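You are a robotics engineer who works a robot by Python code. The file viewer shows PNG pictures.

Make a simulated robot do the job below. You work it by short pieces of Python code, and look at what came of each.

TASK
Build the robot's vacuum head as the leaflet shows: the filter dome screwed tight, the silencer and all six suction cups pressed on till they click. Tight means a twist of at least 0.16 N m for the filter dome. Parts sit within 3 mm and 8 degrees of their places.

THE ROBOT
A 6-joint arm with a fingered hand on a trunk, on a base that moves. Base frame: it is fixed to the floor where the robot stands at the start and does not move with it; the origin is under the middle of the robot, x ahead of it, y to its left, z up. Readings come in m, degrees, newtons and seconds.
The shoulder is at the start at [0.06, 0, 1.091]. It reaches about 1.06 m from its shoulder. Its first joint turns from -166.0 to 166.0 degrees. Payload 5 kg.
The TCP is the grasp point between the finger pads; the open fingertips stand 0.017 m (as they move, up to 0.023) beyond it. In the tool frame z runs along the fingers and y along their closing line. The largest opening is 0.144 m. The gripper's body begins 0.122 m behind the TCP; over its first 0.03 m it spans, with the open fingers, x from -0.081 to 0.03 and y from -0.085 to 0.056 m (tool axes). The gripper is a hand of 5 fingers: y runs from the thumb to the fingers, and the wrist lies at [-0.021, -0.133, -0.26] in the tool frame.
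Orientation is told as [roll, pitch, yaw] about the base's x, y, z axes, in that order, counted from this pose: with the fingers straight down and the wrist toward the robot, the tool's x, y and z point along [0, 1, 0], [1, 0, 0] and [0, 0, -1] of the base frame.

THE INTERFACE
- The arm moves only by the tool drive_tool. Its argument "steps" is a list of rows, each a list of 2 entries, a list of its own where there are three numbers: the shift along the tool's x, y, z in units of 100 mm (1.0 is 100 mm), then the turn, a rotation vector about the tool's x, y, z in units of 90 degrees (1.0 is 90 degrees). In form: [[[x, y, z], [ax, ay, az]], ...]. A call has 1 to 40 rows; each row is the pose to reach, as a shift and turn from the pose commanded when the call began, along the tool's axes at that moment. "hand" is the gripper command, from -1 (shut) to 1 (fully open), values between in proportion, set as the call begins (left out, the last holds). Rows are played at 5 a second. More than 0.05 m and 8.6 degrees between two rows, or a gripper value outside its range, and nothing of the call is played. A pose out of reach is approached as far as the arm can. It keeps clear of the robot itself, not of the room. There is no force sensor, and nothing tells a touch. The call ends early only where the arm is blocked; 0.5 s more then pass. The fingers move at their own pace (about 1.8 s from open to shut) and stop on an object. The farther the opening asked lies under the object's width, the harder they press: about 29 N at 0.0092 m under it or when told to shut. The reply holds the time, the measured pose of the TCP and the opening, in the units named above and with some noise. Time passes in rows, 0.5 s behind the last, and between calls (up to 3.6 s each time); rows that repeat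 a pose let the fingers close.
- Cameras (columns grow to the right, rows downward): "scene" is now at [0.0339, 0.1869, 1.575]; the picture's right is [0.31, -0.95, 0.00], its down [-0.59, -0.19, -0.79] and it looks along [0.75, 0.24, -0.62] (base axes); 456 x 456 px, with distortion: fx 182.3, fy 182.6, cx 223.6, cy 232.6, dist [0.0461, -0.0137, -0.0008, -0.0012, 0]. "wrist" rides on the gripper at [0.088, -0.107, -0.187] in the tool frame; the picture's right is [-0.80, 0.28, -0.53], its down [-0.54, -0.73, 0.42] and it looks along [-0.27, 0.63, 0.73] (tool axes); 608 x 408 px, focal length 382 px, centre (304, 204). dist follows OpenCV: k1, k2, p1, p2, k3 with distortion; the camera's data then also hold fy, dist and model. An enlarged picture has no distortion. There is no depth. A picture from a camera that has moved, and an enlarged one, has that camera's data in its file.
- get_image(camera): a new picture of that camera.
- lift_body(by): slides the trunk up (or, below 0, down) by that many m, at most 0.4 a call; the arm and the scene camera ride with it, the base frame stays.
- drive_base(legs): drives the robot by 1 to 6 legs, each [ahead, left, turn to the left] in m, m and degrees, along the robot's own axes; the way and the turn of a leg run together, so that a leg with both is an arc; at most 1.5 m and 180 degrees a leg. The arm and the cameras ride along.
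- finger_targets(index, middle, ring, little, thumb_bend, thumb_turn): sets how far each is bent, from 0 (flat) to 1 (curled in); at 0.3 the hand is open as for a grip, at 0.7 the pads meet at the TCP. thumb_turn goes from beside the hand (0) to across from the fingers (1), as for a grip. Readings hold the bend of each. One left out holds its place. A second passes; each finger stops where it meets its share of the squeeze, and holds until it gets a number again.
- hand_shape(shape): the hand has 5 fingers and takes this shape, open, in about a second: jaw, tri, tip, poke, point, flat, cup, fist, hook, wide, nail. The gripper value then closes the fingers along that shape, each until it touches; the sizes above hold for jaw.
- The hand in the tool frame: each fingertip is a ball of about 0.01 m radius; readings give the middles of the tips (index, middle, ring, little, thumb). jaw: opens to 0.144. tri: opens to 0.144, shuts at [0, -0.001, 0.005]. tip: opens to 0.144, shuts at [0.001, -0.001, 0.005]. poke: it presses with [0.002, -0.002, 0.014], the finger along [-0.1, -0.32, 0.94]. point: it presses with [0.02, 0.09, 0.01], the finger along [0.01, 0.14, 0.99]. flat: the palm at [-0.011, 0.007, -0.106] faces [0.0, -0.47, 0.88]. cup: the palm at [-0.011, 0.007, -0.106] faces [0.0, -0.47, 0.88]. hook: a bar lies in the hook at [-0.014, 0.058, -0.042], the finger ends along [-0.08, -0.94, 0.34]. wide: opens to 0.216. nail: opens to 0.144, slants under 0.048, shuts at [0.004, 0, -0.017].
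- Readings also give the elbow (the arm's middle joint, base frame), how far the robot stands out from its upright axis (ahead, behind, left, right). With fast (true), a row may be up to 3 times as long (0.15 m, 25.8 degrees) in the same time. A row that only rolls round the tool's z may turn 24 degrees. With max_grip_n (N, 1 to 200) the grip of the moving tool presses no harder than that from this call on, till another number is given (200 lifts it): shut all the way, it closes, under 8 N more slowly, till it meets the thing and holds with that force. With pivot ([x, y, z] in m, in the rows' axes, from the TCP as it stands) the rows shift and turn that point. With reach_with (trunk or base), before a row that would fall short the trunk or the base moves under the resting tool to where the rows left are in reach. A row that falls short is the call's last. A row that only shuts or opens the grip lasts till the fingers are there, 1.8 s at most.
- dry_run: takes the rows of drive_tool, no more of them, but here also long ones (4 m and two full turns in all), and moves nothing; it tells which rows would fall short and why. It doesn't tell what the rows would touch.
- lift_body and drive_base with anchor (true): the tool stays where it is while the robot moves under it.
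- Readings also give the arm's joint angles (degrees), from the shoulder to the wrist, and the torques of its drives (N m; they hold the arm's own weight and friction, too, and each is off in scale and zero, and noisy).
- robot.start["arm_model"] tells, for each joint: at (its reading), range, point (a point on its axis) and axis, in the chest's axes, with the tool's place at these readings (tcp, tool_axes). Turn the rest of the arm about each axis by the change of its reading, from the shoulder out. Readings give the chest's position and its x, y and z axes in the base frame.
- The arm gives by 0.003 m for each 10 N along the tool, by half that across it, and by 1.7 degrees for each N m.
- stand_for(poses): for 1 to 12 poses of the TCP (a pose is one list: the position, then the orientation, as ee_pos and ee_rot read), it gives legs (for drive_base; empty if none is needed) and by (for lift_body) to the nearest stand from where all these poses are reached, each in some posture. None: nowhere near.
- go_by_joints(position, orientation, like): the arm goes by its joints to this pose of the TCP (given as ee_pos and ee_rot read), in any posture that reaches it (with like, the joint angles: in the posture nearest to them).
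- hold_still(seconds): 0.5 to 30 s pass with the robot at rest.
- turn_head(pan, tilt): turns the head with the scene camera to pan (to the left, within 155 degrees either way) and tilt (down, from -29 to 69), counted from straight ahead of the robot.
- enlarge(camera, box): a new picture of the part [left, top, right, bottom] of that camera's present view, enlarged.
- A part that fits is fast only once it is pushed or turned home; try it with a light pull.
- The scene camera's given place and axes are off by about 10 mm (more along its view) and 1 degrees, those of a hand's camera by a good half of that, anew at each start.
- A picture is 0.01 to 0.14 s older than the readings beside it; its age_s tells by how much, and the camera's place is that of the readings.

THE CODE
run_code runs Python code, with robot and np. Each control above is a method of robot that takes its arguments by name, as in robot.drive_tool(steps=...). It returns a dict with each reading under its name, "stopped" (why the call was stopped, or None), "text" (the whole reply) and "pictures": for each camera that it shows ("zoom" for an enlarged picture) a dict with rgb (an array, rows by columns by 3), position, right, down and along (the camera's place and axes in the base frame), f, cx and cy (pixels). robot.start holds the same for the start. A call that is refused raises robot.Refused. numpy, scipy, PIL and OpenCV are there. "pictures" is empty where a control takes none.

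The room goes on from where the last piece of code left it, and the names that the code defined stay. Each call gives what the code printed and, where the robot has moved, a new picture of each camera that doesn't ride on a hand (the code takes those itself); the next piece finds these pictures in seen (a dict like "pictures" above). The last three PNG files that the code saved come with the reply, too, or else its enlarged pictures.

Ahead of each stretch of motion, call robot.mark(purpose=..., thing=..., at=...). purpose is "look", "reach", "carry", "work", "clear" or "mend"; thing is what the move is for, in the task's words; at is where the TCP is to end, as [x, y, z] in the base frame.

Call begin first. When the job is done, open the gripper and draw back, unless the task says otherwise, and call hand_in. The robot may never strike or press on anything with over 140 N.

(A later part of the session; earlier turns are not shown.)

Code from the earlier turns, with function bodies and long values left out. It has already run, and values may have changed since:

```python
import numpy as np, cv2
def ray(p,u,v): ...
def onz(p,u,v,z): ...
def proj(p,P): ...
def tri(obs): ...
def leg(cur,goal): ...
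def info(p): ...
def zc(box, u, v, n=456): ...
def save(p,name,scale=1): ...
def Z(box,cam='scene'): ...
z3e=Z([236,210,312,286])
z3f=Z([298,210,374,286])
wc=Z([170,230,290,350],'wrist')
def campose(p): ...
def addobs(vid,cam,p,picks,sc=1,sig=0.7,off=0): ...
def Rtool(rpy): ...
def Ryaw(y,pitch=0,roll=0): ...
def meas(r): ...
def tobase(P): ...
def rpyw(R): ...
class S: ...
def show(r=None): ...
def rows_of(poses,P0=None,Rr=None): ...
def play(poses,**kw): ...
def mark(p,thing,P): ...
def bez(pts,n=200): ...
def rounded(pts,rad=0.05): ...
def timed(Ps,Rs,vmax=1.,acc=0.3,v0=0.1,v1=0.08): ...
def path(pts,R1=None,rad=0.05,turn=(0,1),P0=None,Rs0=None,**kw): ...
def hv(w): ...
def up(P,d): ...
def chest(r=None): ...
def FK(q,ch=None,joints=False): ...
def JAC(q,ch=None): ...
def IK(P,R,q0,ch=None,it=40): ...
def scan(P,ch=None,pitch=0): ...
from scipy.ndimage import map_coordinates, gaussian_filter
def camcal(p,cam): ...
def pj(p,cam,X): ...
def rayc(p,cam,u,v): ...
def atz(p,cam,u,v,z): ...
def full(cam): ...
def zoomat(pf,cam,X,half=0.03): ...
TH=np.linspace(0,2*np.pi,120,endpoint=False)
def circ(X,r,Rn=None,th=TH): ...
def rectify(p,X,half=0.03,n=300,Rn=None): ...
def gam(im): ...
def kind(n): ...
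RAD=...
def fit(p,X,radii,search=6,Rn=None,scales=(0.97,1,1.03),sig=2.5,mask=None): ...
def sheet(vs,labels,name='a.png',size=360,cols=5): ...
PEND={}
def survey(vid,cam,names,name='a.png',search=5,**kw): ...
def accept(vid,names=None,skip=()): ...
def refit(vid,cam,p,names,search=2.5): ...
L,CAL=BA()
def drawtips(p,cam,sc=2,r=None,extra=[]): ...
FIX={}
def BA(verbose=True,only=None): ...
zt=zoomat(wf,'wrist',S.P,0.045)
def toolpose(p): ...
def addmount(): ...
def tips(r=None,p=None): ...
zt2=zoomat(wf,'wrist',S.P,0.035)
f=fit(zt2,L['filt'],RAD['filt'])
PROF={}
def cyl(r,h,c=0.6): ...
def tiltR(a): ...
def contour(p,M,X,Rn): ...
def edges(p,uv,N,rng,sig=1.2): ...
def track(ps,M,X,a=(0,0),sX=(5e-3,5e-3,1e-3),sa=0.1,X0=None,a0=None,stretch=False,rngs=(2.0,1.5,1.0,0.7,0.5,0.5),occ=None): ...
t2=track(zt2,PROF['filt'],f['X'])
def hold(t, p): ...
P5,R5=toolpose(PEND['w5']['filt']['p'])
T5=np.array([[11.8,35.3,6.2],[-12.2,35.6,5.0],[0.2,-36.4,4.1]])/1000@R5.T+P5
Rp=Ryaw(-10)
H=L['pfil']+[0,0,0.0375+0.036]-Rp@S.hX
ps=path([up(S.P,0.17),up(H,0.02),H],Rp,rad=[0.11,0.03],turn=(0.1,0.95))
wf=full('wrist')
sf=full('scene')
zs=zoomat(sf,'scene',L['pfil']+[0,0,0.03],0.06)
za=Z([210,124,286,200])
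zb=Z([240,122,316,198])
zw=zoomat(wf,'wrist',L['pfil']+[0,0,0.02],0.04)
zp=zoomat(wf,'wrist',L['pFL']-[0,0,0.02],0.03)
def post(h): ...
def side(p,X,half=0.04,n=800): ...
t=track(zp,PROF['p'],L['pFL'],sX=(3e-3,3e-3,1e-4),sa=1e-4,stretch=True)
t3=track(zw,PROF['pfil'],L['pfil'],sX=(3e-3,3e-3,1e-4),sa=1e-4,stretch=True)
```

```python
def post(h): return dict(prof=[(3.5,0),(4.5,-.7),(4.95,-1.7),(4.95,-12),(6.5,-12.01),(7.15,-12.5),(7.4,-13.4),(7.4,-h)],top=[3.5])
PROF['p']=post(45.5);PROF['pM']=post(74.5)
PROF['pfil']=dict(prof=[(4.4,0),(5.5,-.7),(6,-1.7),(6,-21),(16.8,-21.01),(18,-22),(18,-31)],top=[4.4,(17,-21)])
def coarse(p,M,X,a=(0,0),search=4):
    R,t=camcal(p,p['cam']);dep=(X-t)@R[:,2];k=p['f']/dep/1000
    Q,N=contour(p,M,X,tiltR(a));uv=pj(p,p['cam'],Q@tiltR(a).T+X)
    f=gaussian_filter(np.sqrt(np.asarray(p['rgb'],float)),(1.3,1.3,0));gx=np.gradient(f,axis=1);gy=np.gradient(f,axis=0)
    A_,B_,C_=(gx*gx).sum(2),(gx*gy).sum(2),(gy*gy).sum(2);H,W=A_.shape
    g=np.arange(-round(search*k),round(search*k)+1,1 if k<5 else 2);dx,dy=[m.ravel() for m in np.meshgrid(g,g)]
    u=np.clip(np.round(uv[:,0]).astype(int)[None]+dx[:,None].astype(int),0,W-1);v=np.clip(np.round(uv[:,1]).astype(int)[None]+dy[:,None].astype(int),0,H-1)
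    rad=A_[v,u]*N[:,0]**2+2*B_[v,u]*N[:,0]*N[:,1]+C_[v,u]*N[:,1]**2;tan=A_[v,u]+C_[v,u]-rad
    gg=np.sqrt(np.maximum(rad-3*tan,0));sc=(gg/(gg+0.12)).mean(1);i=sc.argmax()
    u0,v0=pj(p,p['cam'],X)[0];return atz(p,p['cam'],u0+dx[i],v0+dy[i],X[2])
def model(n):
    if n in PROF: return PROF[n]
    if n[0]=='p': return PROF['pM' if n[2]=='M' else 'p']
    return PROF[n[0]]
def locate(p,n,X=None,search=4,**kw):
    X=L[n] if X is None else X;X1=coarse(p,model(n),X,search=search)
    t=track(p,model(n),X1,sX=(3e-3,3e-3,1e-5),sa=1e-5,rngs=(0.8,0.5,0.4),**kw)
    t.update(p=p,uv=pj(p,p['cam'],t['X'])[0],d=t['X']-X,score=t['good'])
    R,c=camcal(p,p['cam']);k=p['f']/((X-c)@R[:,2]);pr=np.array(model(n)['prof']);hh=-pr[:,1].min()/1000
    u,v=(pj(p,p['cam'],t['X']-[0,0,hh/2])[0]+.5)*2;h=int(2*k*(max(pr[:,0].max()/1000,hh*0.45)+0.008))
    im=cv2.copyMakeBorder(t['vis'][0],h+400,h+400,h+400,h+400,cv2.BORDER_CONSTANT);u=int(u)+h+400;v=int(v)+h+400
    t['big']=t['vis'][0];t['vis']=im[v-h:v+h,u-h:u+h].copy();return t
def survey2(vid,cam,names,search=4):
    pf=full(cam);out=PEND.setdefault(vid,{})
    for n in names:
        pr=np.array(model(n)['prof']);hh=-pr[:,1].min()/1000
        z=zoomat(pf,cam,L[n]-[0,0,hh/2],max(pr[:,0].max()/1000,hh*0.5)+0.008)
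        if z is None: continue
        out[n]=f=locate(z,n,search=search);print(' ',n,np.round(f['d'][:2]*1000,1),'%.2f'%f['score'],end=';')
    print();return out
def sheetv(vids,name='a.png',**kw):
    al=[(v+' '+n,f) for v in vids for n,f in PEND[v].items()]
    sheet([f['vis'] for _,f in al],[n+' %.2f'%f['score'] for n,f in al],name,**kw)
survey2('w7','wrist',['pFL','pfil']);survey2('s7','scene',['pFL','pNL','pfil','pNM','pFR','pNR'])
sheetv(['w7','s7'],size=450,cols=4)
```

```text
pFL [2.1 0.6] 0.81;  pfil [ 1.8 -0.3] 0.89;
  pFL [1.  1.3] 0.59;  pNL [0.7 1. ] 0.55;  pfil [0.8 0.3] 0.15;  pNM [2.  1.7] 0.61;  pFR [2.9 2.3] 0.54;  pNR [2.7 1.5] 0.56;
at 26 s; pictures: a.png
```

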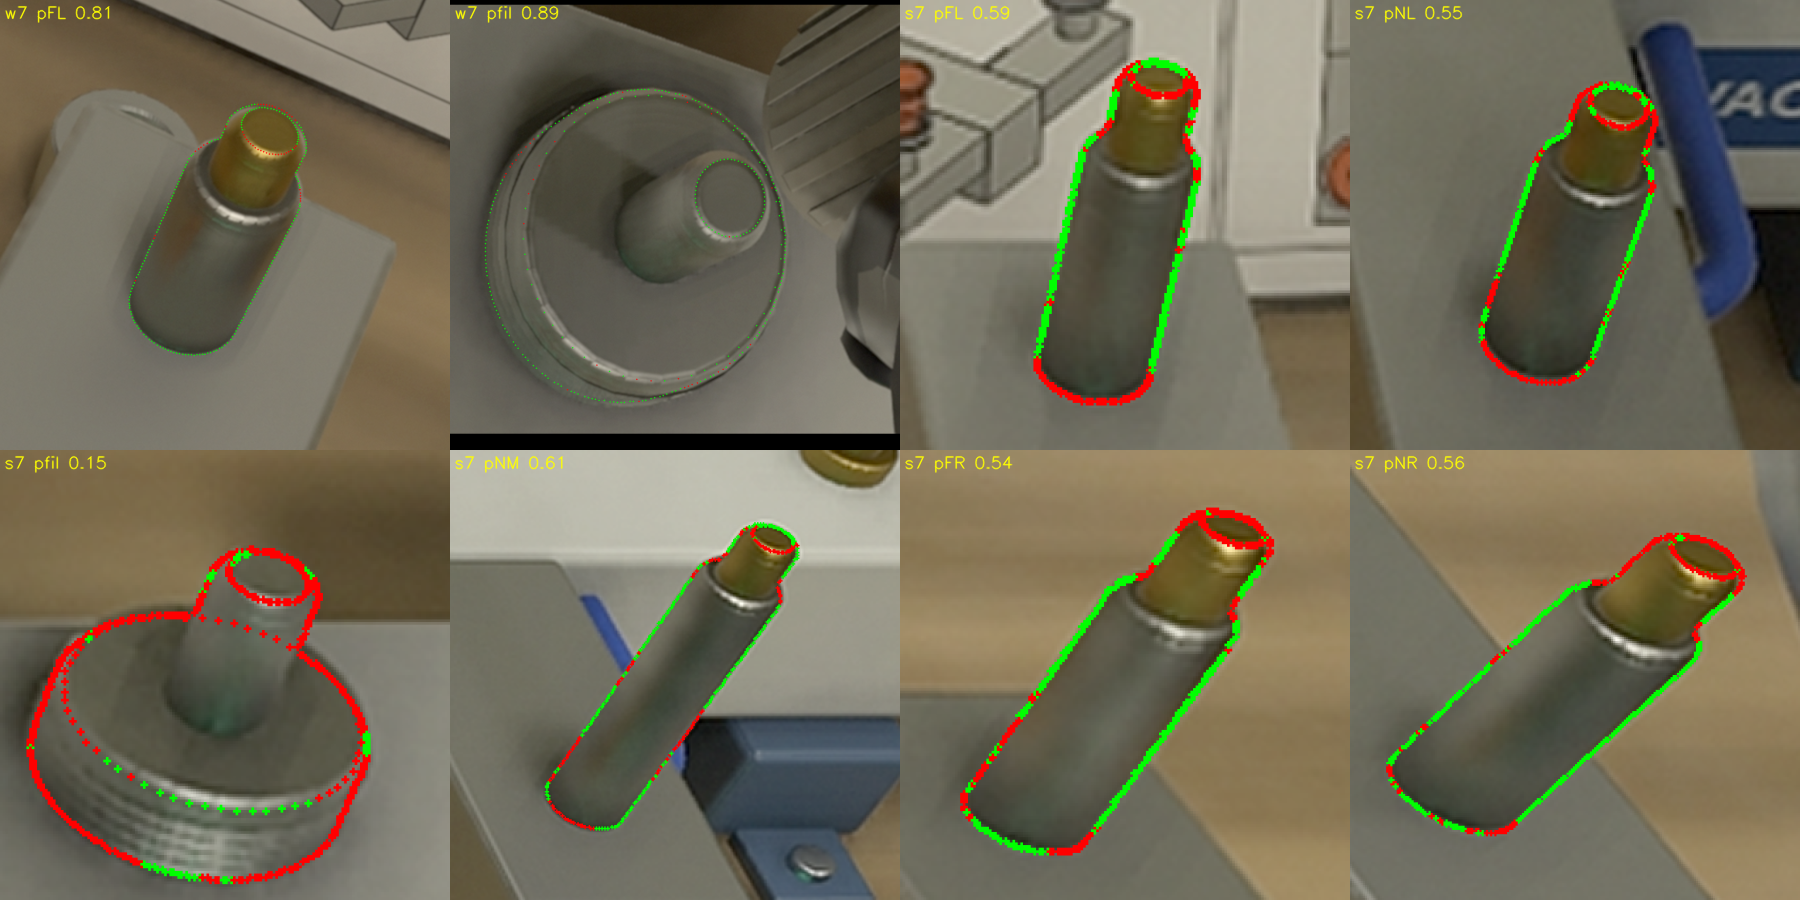

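```python
PROF['p']=post(45);PROF['pM']=post(75)
PROF['pfil']=dict(prof=[(4.4,0),(5.5,-.7),(6,-1.7),(6,-20),(17,-20.01),(18,-21),(18,-30)],top=[4.4,(17,-20)])
PROF['psil']=dict(prof=[(3.5,0),(4.5,-.7),(4.95,-1.7),(4.95,-12),(8.4,-12.01),(9,-12.6),(9,-17)],top=[3.5])
survey2('w7','wrist',['pFL','pfil']);survey2('s7','scene',['pFL','pNL','pfil','pNM','pFR','pNR','psil'])
z3e['cam']=z3f['cam']='scene';wc['cam']='wrist'
PEND['s3']={n:locate(z3e,n) for n in ['pFL','pNL','pfil','pFM']};PEND['s3'].update({n:locate(z3f,n) for n in ['pNM','pFR','pNR','psil']})
PEND['w3']={'pFL':locate(wc,'pFL')}
sheetv(['w7','s7','s3','w3'],size=300,cols=6)
for v in ['w7','s7','s3','w3']: accept(v)
survey('s7','scene',['sil','b2','l1','l2','s3','w5','w4','w2','w3','w6','o3','o4','w1','s2','o2','o1','b1','s1'],'b.png',size=240,cols=6);accept('s7')
survey('w7','wrist',['w3'],'c.png');accept('w7')
BA()
```

```text
pFL [2.1 0.4] 0.82;  pfil [ 1.4 -0.5] 0.84;
  pFL [0.9 1.1] 0.68;  pNL [0.7 1. ] 0.52;  pfil [ 0.4 -0.9] 0.18;  pNM [2.  1.7] 0.66;  pFR [2.5 2. ] 0.64;  pNR [2.3 1.2] 0.67;  psil [-0.1 -0.2] 0.32;
  sil [0.2 0.1] s 0.969 sc 0.73;  b2 [-0.1  0.4] s 1.022 sc 0.64;  l1 [ 0.2 -0.4] s 1.006 sc 0.70;  l2 [0.  0.7] s 1.009 sc 0.82;  s3 [ 0.1 -0. ] s 0.963 sc 0.72;  w5 [ 0.1 -0.1] s 1.006 sc 0.78;  w4 [ 0.1 -0.5] s 1.000 sc 0.79;  w2 [ 0.1 -0.7] s 1.003 sc 0.76;  w3 [0.4 0. ] s 0.999 sc 0.78;  w6 [-0.3 -0.1] s 1.000 sc 0.79;  o3 [ 0.1 -0.2] s 1.001 sc 0.75;  o4 [-0.1 -0.3] s 0.999 sc 0.75;  w1 [-0.  -0.1] s 1.001 sc 0.74;  s2 [ 0.4 -1.2] s 0.998 sc 0.62;  o2 [-0.6 -0.4] s 1.036 sc 0.68;  o1 [ 0.3 -0.7] s 1.017 sc 0.69;  b1 [-0.1 -0.1] s 1.026 sc 0.64;  s1 [-0.1 -0.1] s 0.988 sc 0.64;
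  w3 [ 2.  -0.1] s 1.004 sc 0.78;
BA rms 0.60 []
cal [-5.7 16.  -2.  -1.   9.2  6.3  2.1 -3.7  5.2  3.2 -1.4  8. ] sd [1.2 1.9 1.5 1.6 1.1 1.5 2.4 2.1 1.5 0.8 0.9 1.6]
  b1 [0.6369 0.1948 0.8591] [0.9 1.5 1.7]
  b2 [ 0.6938 -0.0712  0.8592] [0.7 1.2 1.7]
  dome [ 0.7637 -0.1876  0.878 ] [0.9 1.3 2.2]
  filt [0.6584 0.0201 0.8619] [0.7 1.2 1.6]
  l1 [ 0.7057 -0.1685  0.8783] [0.7 1.2 1.7]
  l2 [ 0.8467 -0.2363  0.8783] [0.8 1.1 1.7]
  o1 [0.7172 0.256  0.8596] [1.  1.6 1.6]
  o2 [0.7128 0.1661 0.8596] [0.9 1.4 1.6]
  o3 [ 0.8472 -0.1825  0.8596] [0.8 1.1 1.6]
  o4 [ 0.9073 -0.0789  0.8596] [0.8 1.1 1.6]
  pFL [0.9887 0.0015 0.953 ] [0.9 1.2 1.6]
  pFM [1.1889 0.0031 0.982 ] [1.3 1.6 1.7]
  pFR [1.3882 0.0032 0.953 ] [1.7 1.7 1.6]
  pNL [ 0.9893 -0.1985  0.953 ] [0.9 1.2 1.6]
  pNM [ 1.1898 -0.1971  0.982 ] [1.3 1.4 1.7]
  pNR [ 1.3889 -0.1968  0.953 ] [1.5 1.5 1.6]
  pfil [ 1.0892 -0.0981  0.9384] [1.  1.2 1.7]
  psil [ 1.2888 -0.0972  0.9256] [1.6 1.7 1.9]
  s1 [0.6502 0.2659 0.8477] [1.  1.6 1.7]
  s2 [0.6211 0.1234 0.8477] [0.8 1.4 1.6]
  s3 [ 0.6609 -0.232   0.8477] [0.8 1.  1.7]
  s4 [0.9688 0.0675 0.8477] [1.  1.3 1.7]
  sil [0.7248 0.0193 0.8725] [0.8 1.3 1.7]
  w1 [0.6969 0.0905 0.8321] [0.8 1.3 1.6]
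  w2 [0.798  0.0404 0.8321] [0.8 1.2 1.6]
  w3 [0.9028 0.0131 0.8321] [0.9 1.2 1.6]
  w4 [ 0.8203 -0.0813  0.8321] [0.7 1.1 1.6]
  w5 [ 0.6462 -0.1707  0.8321] [0.7 1.1 1.6]
  w6 [ 0.9126 -0.1861  0.8321] [0.8 1.1 1.6]
at 26 s; pictures: a.png, b.png, c.png
```

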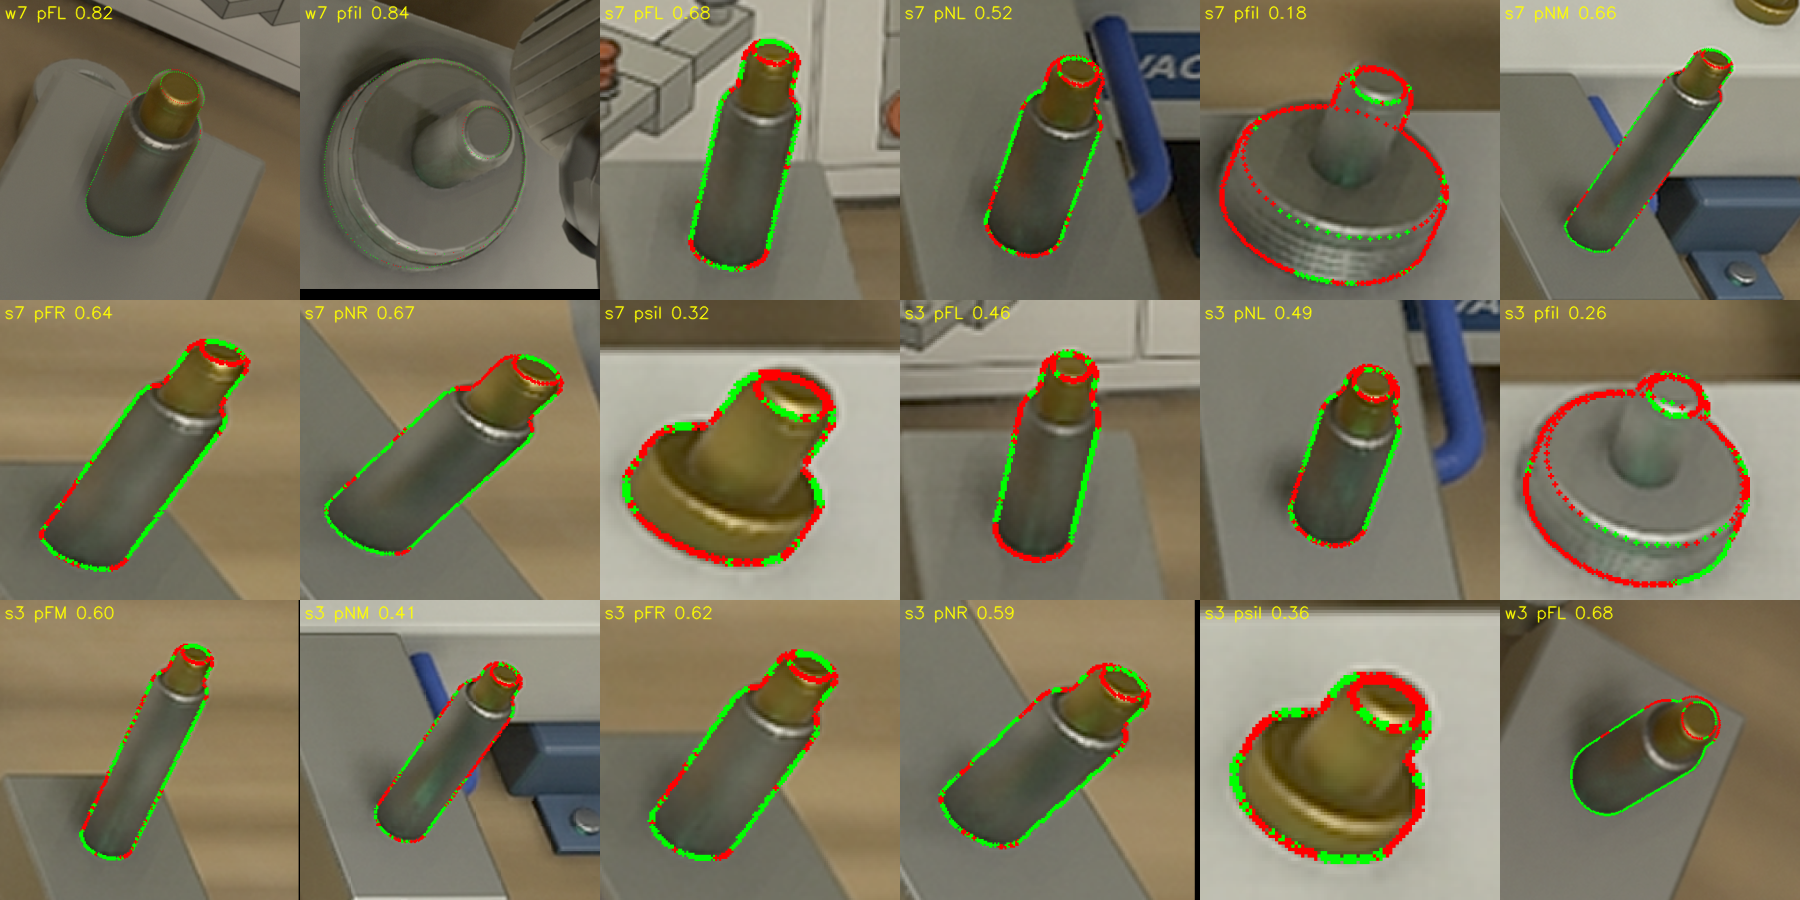

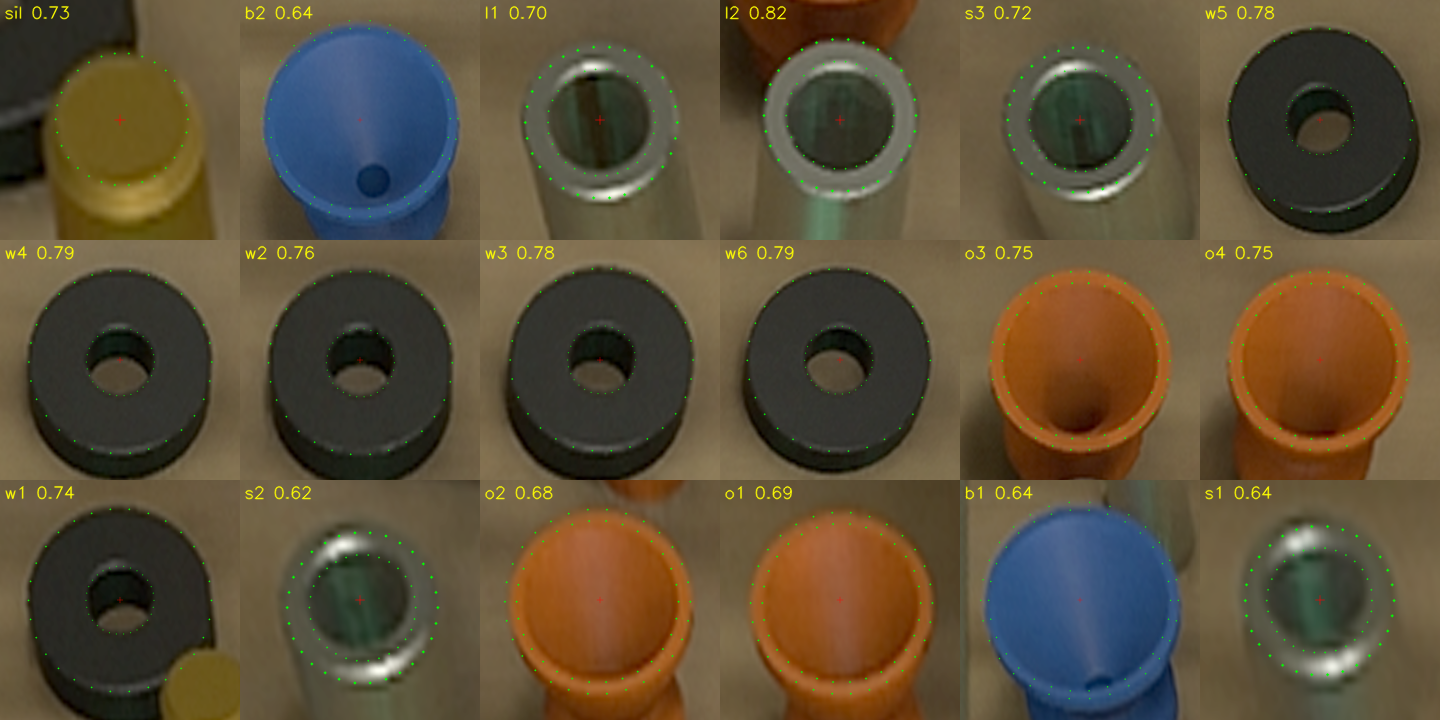

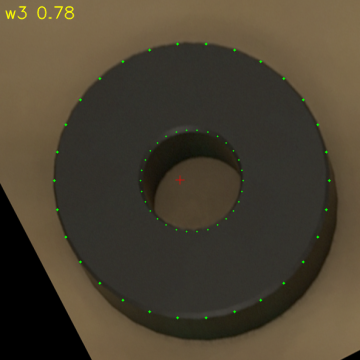

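```python
def inhand(n,scene=False,search=3,sa=0.08,sz=7e-4,half=None):
    wf=full('wrist');P,R=toolpose(wf);X=P+R@S.hX;ax=R@S.hA;a=np.array([-ax[1],ax[0]]);M=model(n)
    pr=np.array(M['prof']);hh=-pr[:,1].min()/1000
    z=zoomat(wf,'wrist',X-[0,0,hh/2],half or max(pr[:,0].max()/1000,hh*0.4)+0.01);ps=[z]
    if scene: ps.append(zoomat(full('scene'),'scene',X-[0,0,hh/2],0.04))
    X1=coarse(z,M,X,a,search)
    t=track(ps,M,X1,a,sX=(5e-3,5e-3,sz),sa=sa,X0=X,rngs=(1.5,1.0,0.7,0.5,0.4))
    t['B']=t['X']-t['Rn'][:,2]*hh;t['P']=P;t['R']=R;t['z']=z
    print('part top',t['X'],'bottom',t['B'],'tilt',np.round(np.degrees(t['a']),1),'good %.2f'%t['good'],'| tool err',np.round((P-S.P)*1000,1));hold(t,z)
    return t
t=inhand('filt',scene=True);save(t['vis'][0],'a.png');save(t['vis'][1],'b.png')
t=inhand('filt')
f=locate(PEND['w7']['pfil']['p'],'pfil');print(f['X'],L['pfil'],t['B']-f['X'])
```

```text
part top [ 1.0887 -0.0983  1.0128] bottom [ 1.0874 -0.0999  0.9752] tilt [-2.5  2. ] good 0.28 | tool err [ 0.8 -1.4 -0.1]
in hand [ 2.1 -0.6 -7. ] tilt deg [-1.7  2.9]
part top [ 1.0884 -0.0986  1.013 ] bottom [ 1.0882 -0.0992  0.9753] tilt [-1.   0.3] good 0.76 | tool err [ 0.8 -1.4 -0.1]
in hand [ 2.4 -1.  -7.3] tilt deg [-0.2  1.1]
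Traceback (most recent call last):
  File "code30", line 14, in <module>
    f=locate(PEND['w7']['pfil']['p'],'pfil');print(f['X'],L['pfil'],t['B']-f['X'])
             ~~~~~~~~~~^^^^^^^^
KeyError: 'pfil'
at 26 s; pictures: a.png, b.png
```

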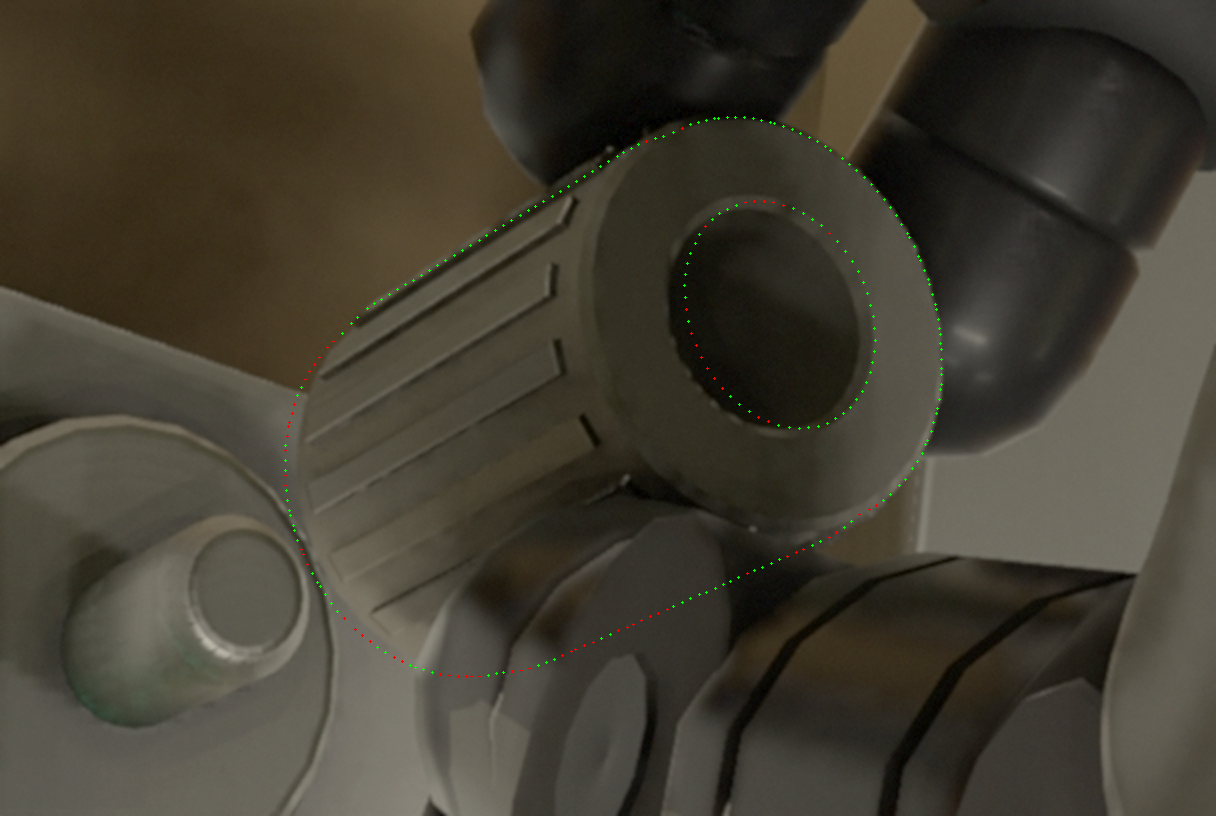

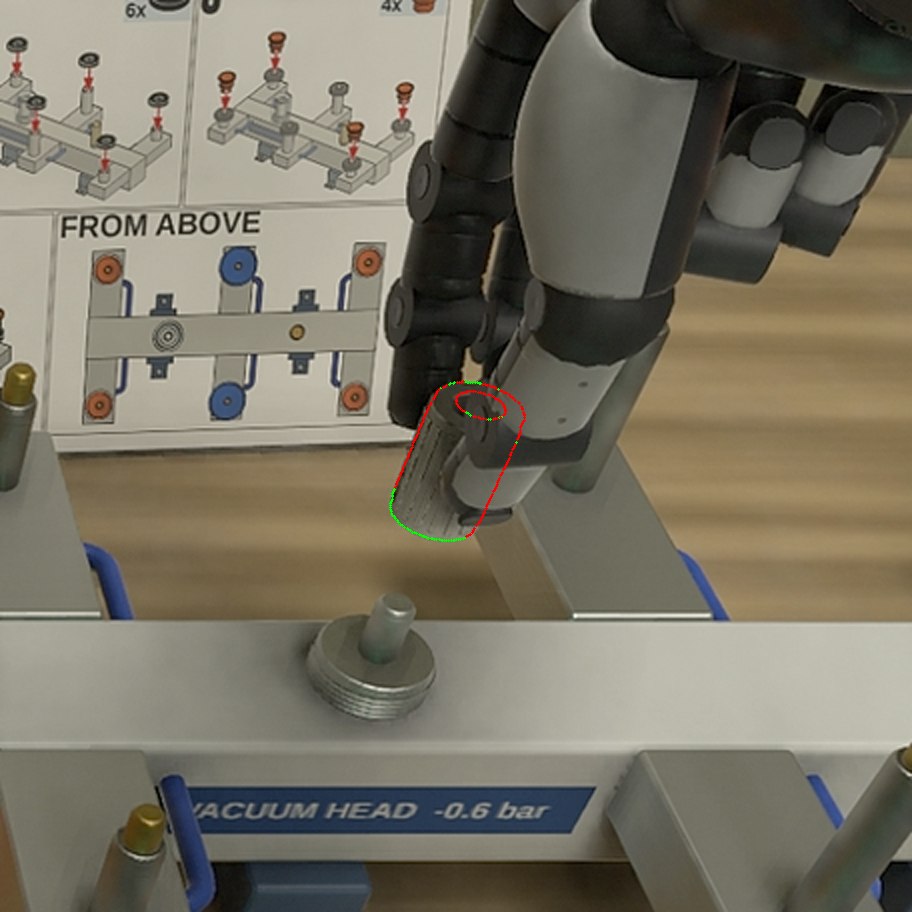

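```python
f=locate(zw,'pfil');print(f['X'],L['pfil'],t['B']-f['X'])
STUD=f['X'].copy()
d=STUD+[0,0,0.002]-t['B'];G=S.P+d
mark('carry','filter cartridge',up(G,-0.022))
play(path([S.P+[d[0],d[1],-0.012],G],rad=0.01,vmax=0.4));show()
t=inhand('filt');print(t['B']-STUD);save(t['vis'][0],'a.png')
```

```text
[ 1.0894 -0.0981  0.9384] [ 1.0892 -0.0981  0.9384] [-0.0011 -0.0011  0.0369]
t 26.7 P [ 1.0925 -0.098   0.9699] rpy [  0.    0.  -10.2] err mm [ 1.1 -2.4 -1. ] w 0.0156 stopped None
  q [20.9, -15.4, 0.0, 116.8, -3.6, 49.4, -28.5] tau [0.07, -9.6, 0.4, -21.36, 0.6, -1.85, 0.03] bend [0.66, 0.69, 1.0, 1.0, 0.65, 1.0]
  tips [[11.5, 17.2, 5.9], [-13.1, 13.6, 4.6], [-35.8, -6.2, -93.5], [-53.7, -6.9, -99.2], [-0.2, -21.3, 4.1]]
   ["joints allow a turn about the tool's z of: [150.0, -110.0]"]
part top [ 1.0896 -0.0973  0.9786] bottom [ 1.0895 -0.0986  0.941 ] tilt [-2.   0.2] good 0.78 | tool err [ 0.8 -1.2  0.5]
in hand [ 2.4 -0.9 -7.3] tilt deg [0.  2.1]
[ 0.0001 -0.0005  0.0026]
at 27 s; pictures: scene, a.png
```

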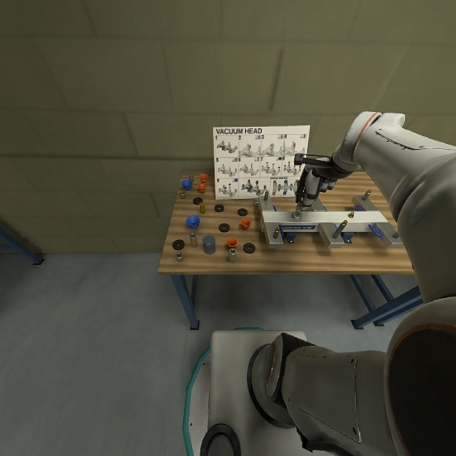

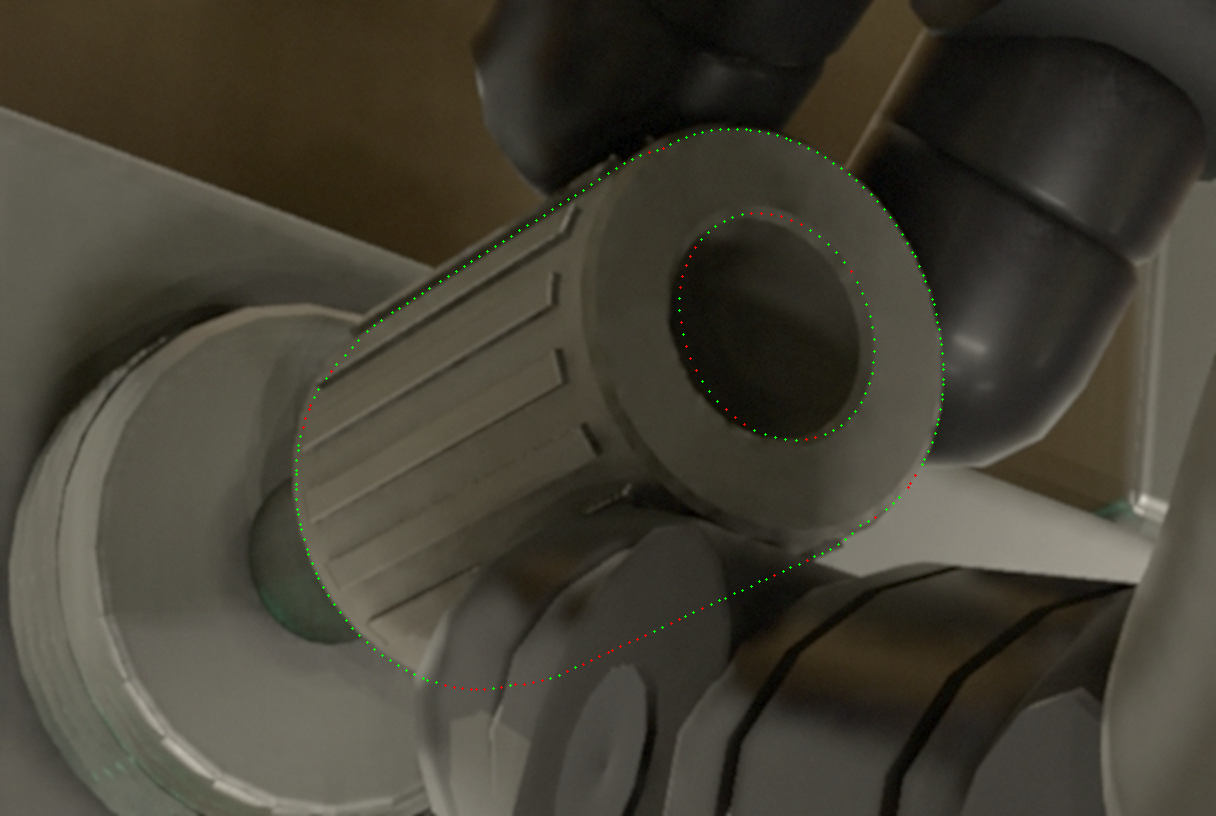

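```python
G=S.P+[0,0,-0.0226]
play(path([G],vmax=0.15,v0=0.05,v1=0.05));show()
t=inhand('filt');print(t['B']-STUD);save(t['vis'][0],'a.png')
save(gam(zoomat(full('scene'),'scene',STUD,0.04)['rgb']),'b.png',2)
```

```text
t 27.9 P [ 1.0923 -0.0976  0.9511] rpy [ -0.1  -0.2 -10.2] err mm [ 1.  -2.   2.8] w 0.0159 stopped None
  q [20.8, -14.9, 0.0, 119.2, -2.1, 45.9, -28.2] tau [-0.07, -7.69, 0.53, -18.25, 0.12, -1.93, 0.01] bend [0.67, 0.69, 1.0, 1.0, 0.64, 1.0]
  tips [[12.7, 16.9, 5.4], [-13.1, 12.9, 3.8], [-35.8, -6.2, -93.5], [-53.7, -6.9, -99.2], [-0.9, -20.9, 3.8]]
   ["joints allow a turn about the tool's z of: [160.0, -110.0]"]
part top [ 1.0911 -0.0975  0.9585] bottom [ 1.091  -0.0989  0.9208] tilt [-2.1  0.1] good 0.79 | tool err [ 1.8 -1.3  3. ]
in hand [ 2.  -0.8 -7.2] tilt deg [0.1 2.4]
[ 0.0017 -0.0007 -0.0176]
at 28 s; pictures: scene, a.png, b.png
```

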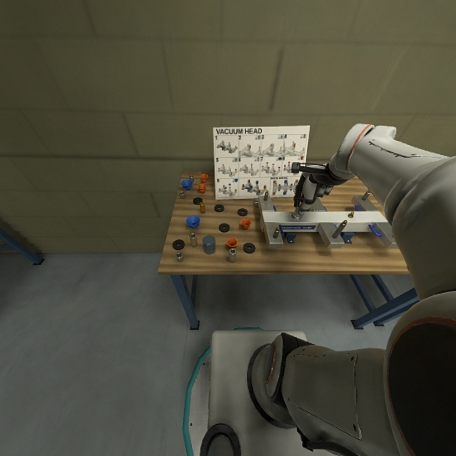

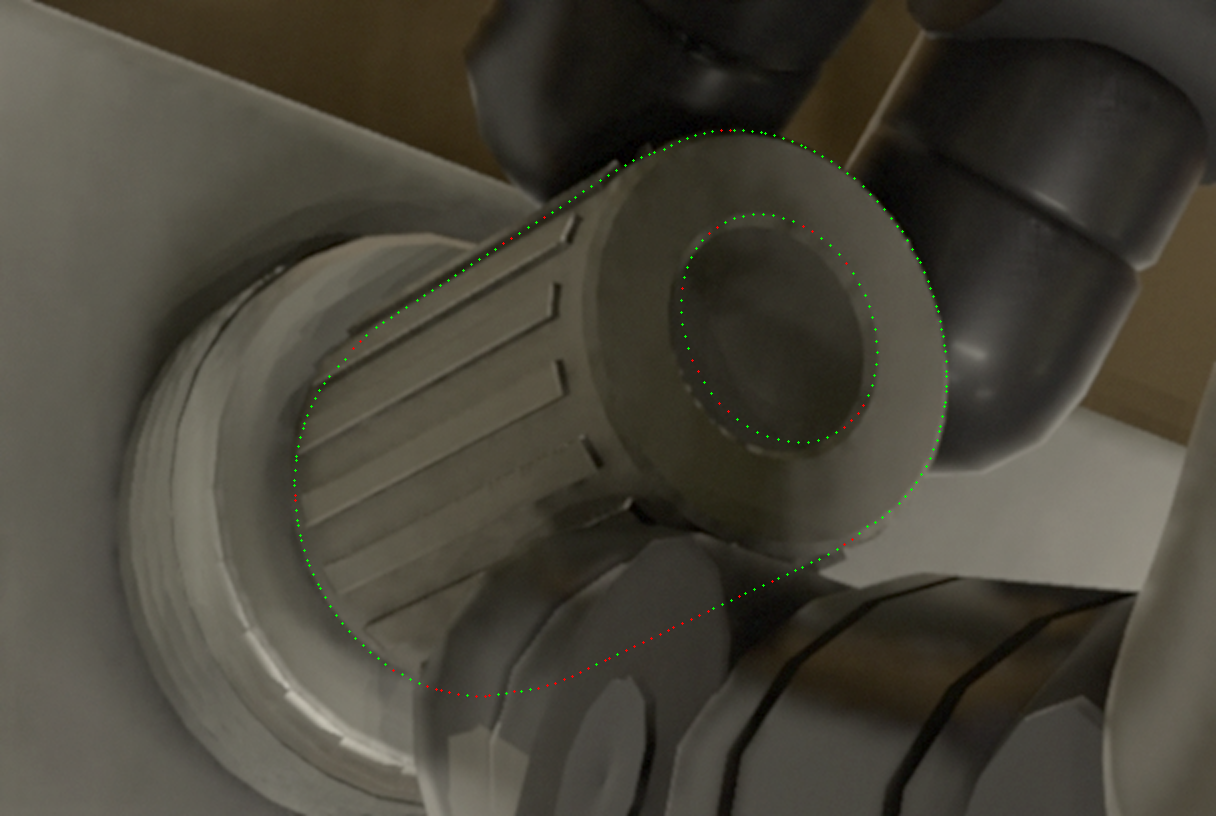

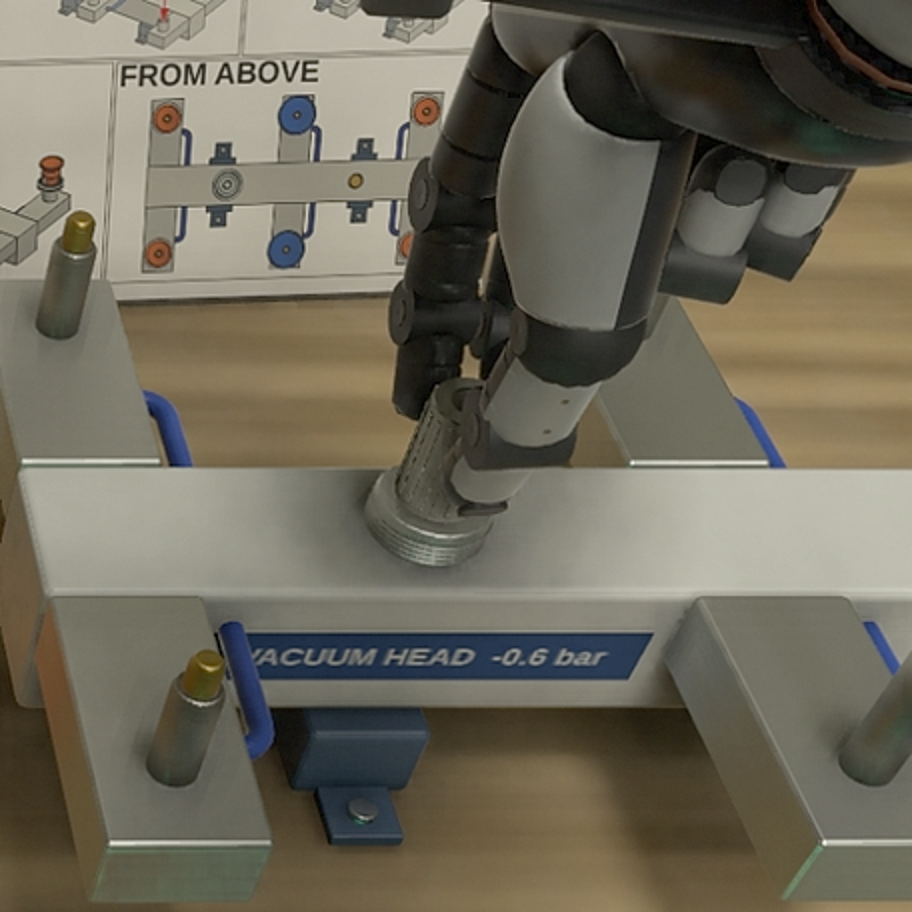

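```python
PROF['boss']=dict(prof=[(17,0),(18,-1),(18,-10)],top=[17])
z=zoomat(full('wrist'),'wrist',STUD-[0,0,0.01],0.032)
fb=locate(z,'boss',STUD-[0,0,0.02]);print(fb['X'],fb['d'],t['B']-fb['X']);save(fb['big'],'a.png')
zs=zoomat(full('scene'),'scene',STUD,0.04);fb=locate(zs,'boss',STUD-[0,0,0.02]);print(fb['X'],fb['d'])
u,v=pj(zs,'scene',STUD)[0].astype(int)
im=cv2.resize(gam(zs['rgb'])[v-60:v+70,u-65:u+65],None,fx=8,fy=8,interpolation=cv2.INTER_CUBIC)
for X,r_ in((fb['X'],0.012),(fb['X'],0.017),(fb['X']+[0,0,0.0375],0.012)):
    for a,b in pj(zs,'scene',circ(X,r_,th=TH[::2])): cv2.circle(im,(int((a-u+65+.5)*8),int((b-v+60+.5)*8)),1,(0,255,0),-1)
save(im,'b.png')
print(toolpose(z)[0],rpyw(toolpose(z)[1]),meas(S.r)[0])
```

```text
[ 1.091  -0.0979  0.9184] [ 0.0016  0.0003 -0.    ] [ 0.0001 -0.001   0.0024]
[ 1.0883 -0.0981  0.9184] [-0.0011  0.0001 -0.    ]
[ 1.0932 -0.0969  0.9512] [ -0.1744  -0.2467 -10.1911] [ 1.0923 -0.0976  0.9511]
at 28 s; pictures: a.png, b.png
```

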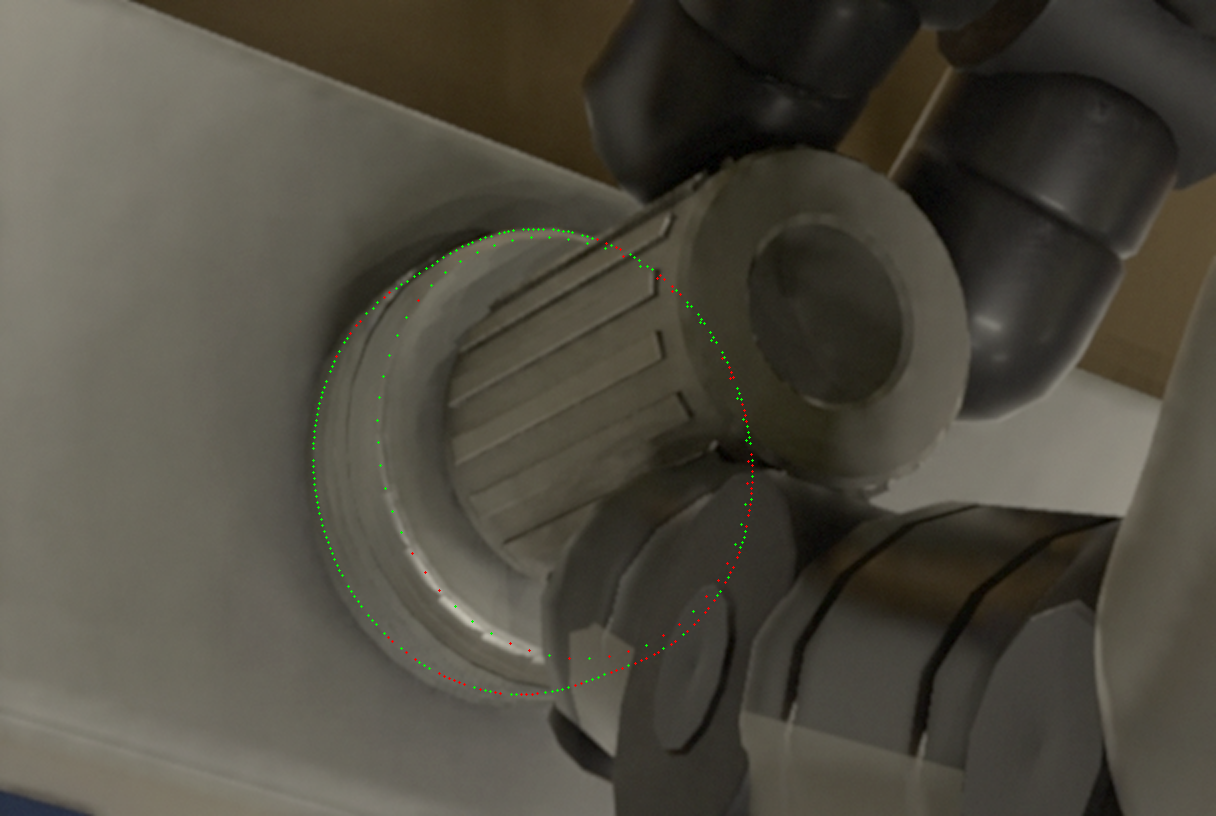

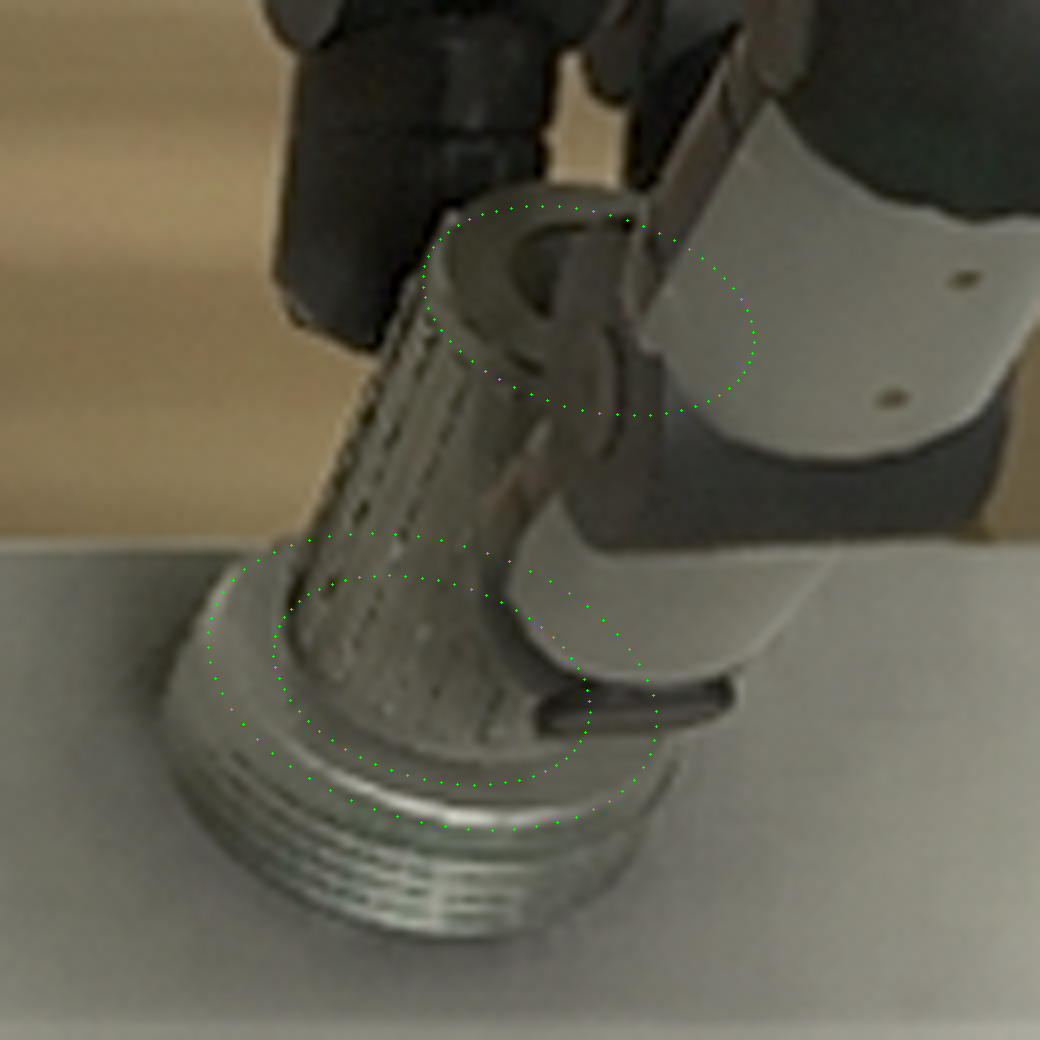

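```python
TAB=0.8241
PROF['dome']=dict(prof=[(19,0),(21.2,-1.2),(22,-3),(22,-54)],top=[])
mark('clear','filter cartridge',up(S.P,0.06))
Rg=Ryaw(8);H=L['dome']+[0,0,0.05]
ps=[(S.P+[0,0,0.002],S.R),(S.P+[0,0,0.003],S.R)]
ps+=path([up(S.P,0.085),up(H,0.09),H],Rg,rad=[0.05,0.07],turn=(0.15,0.9),P0=ps[-1][0]);print(len(ps))
mark('reach','filter dome',H)
play(ps,hand=hv(0.066));show()
wf=full('wrist');save(gam(wf['rgb']),'a.png',2)
zd=zoomat(wf,'wrist',L['dome']-[0,0,0.025],0.045);f=locate(zd,'dome');print(f['d']);save(f['big'],'b.png')
```

```text
15
t 31.9 P [ 0.7637 -0.1887  0.9275] rpy [0.2 0.2 7.9] err mm [ 0.  -1.1 -0.5] w 0.0663 stopped None
  q [-32.7, -24.9, 0.0, 130.2, -34.6, 49.5, 23.7] tau [0.27, -6.95, 0.84, -20.73, -1.09, -1.95, 0.09] bend [0.52, 0.52, 0.95, 0.96, 0.52, 1.0]
  tips [[11.8, 42.5, 4.2], [-12.5, 42.9, 5.0], [-36.3, -10.0, -79.1], [-52.6, -11.9, -87.8], [0.1, -45.6, 2.9]]
   ["joints allow a turn about the tool's z of: [210.0, -130.0]"]
[ 0.0029  0.0004 -0.    ]
at 32 s; pictures: scene, a.png, b.png
```

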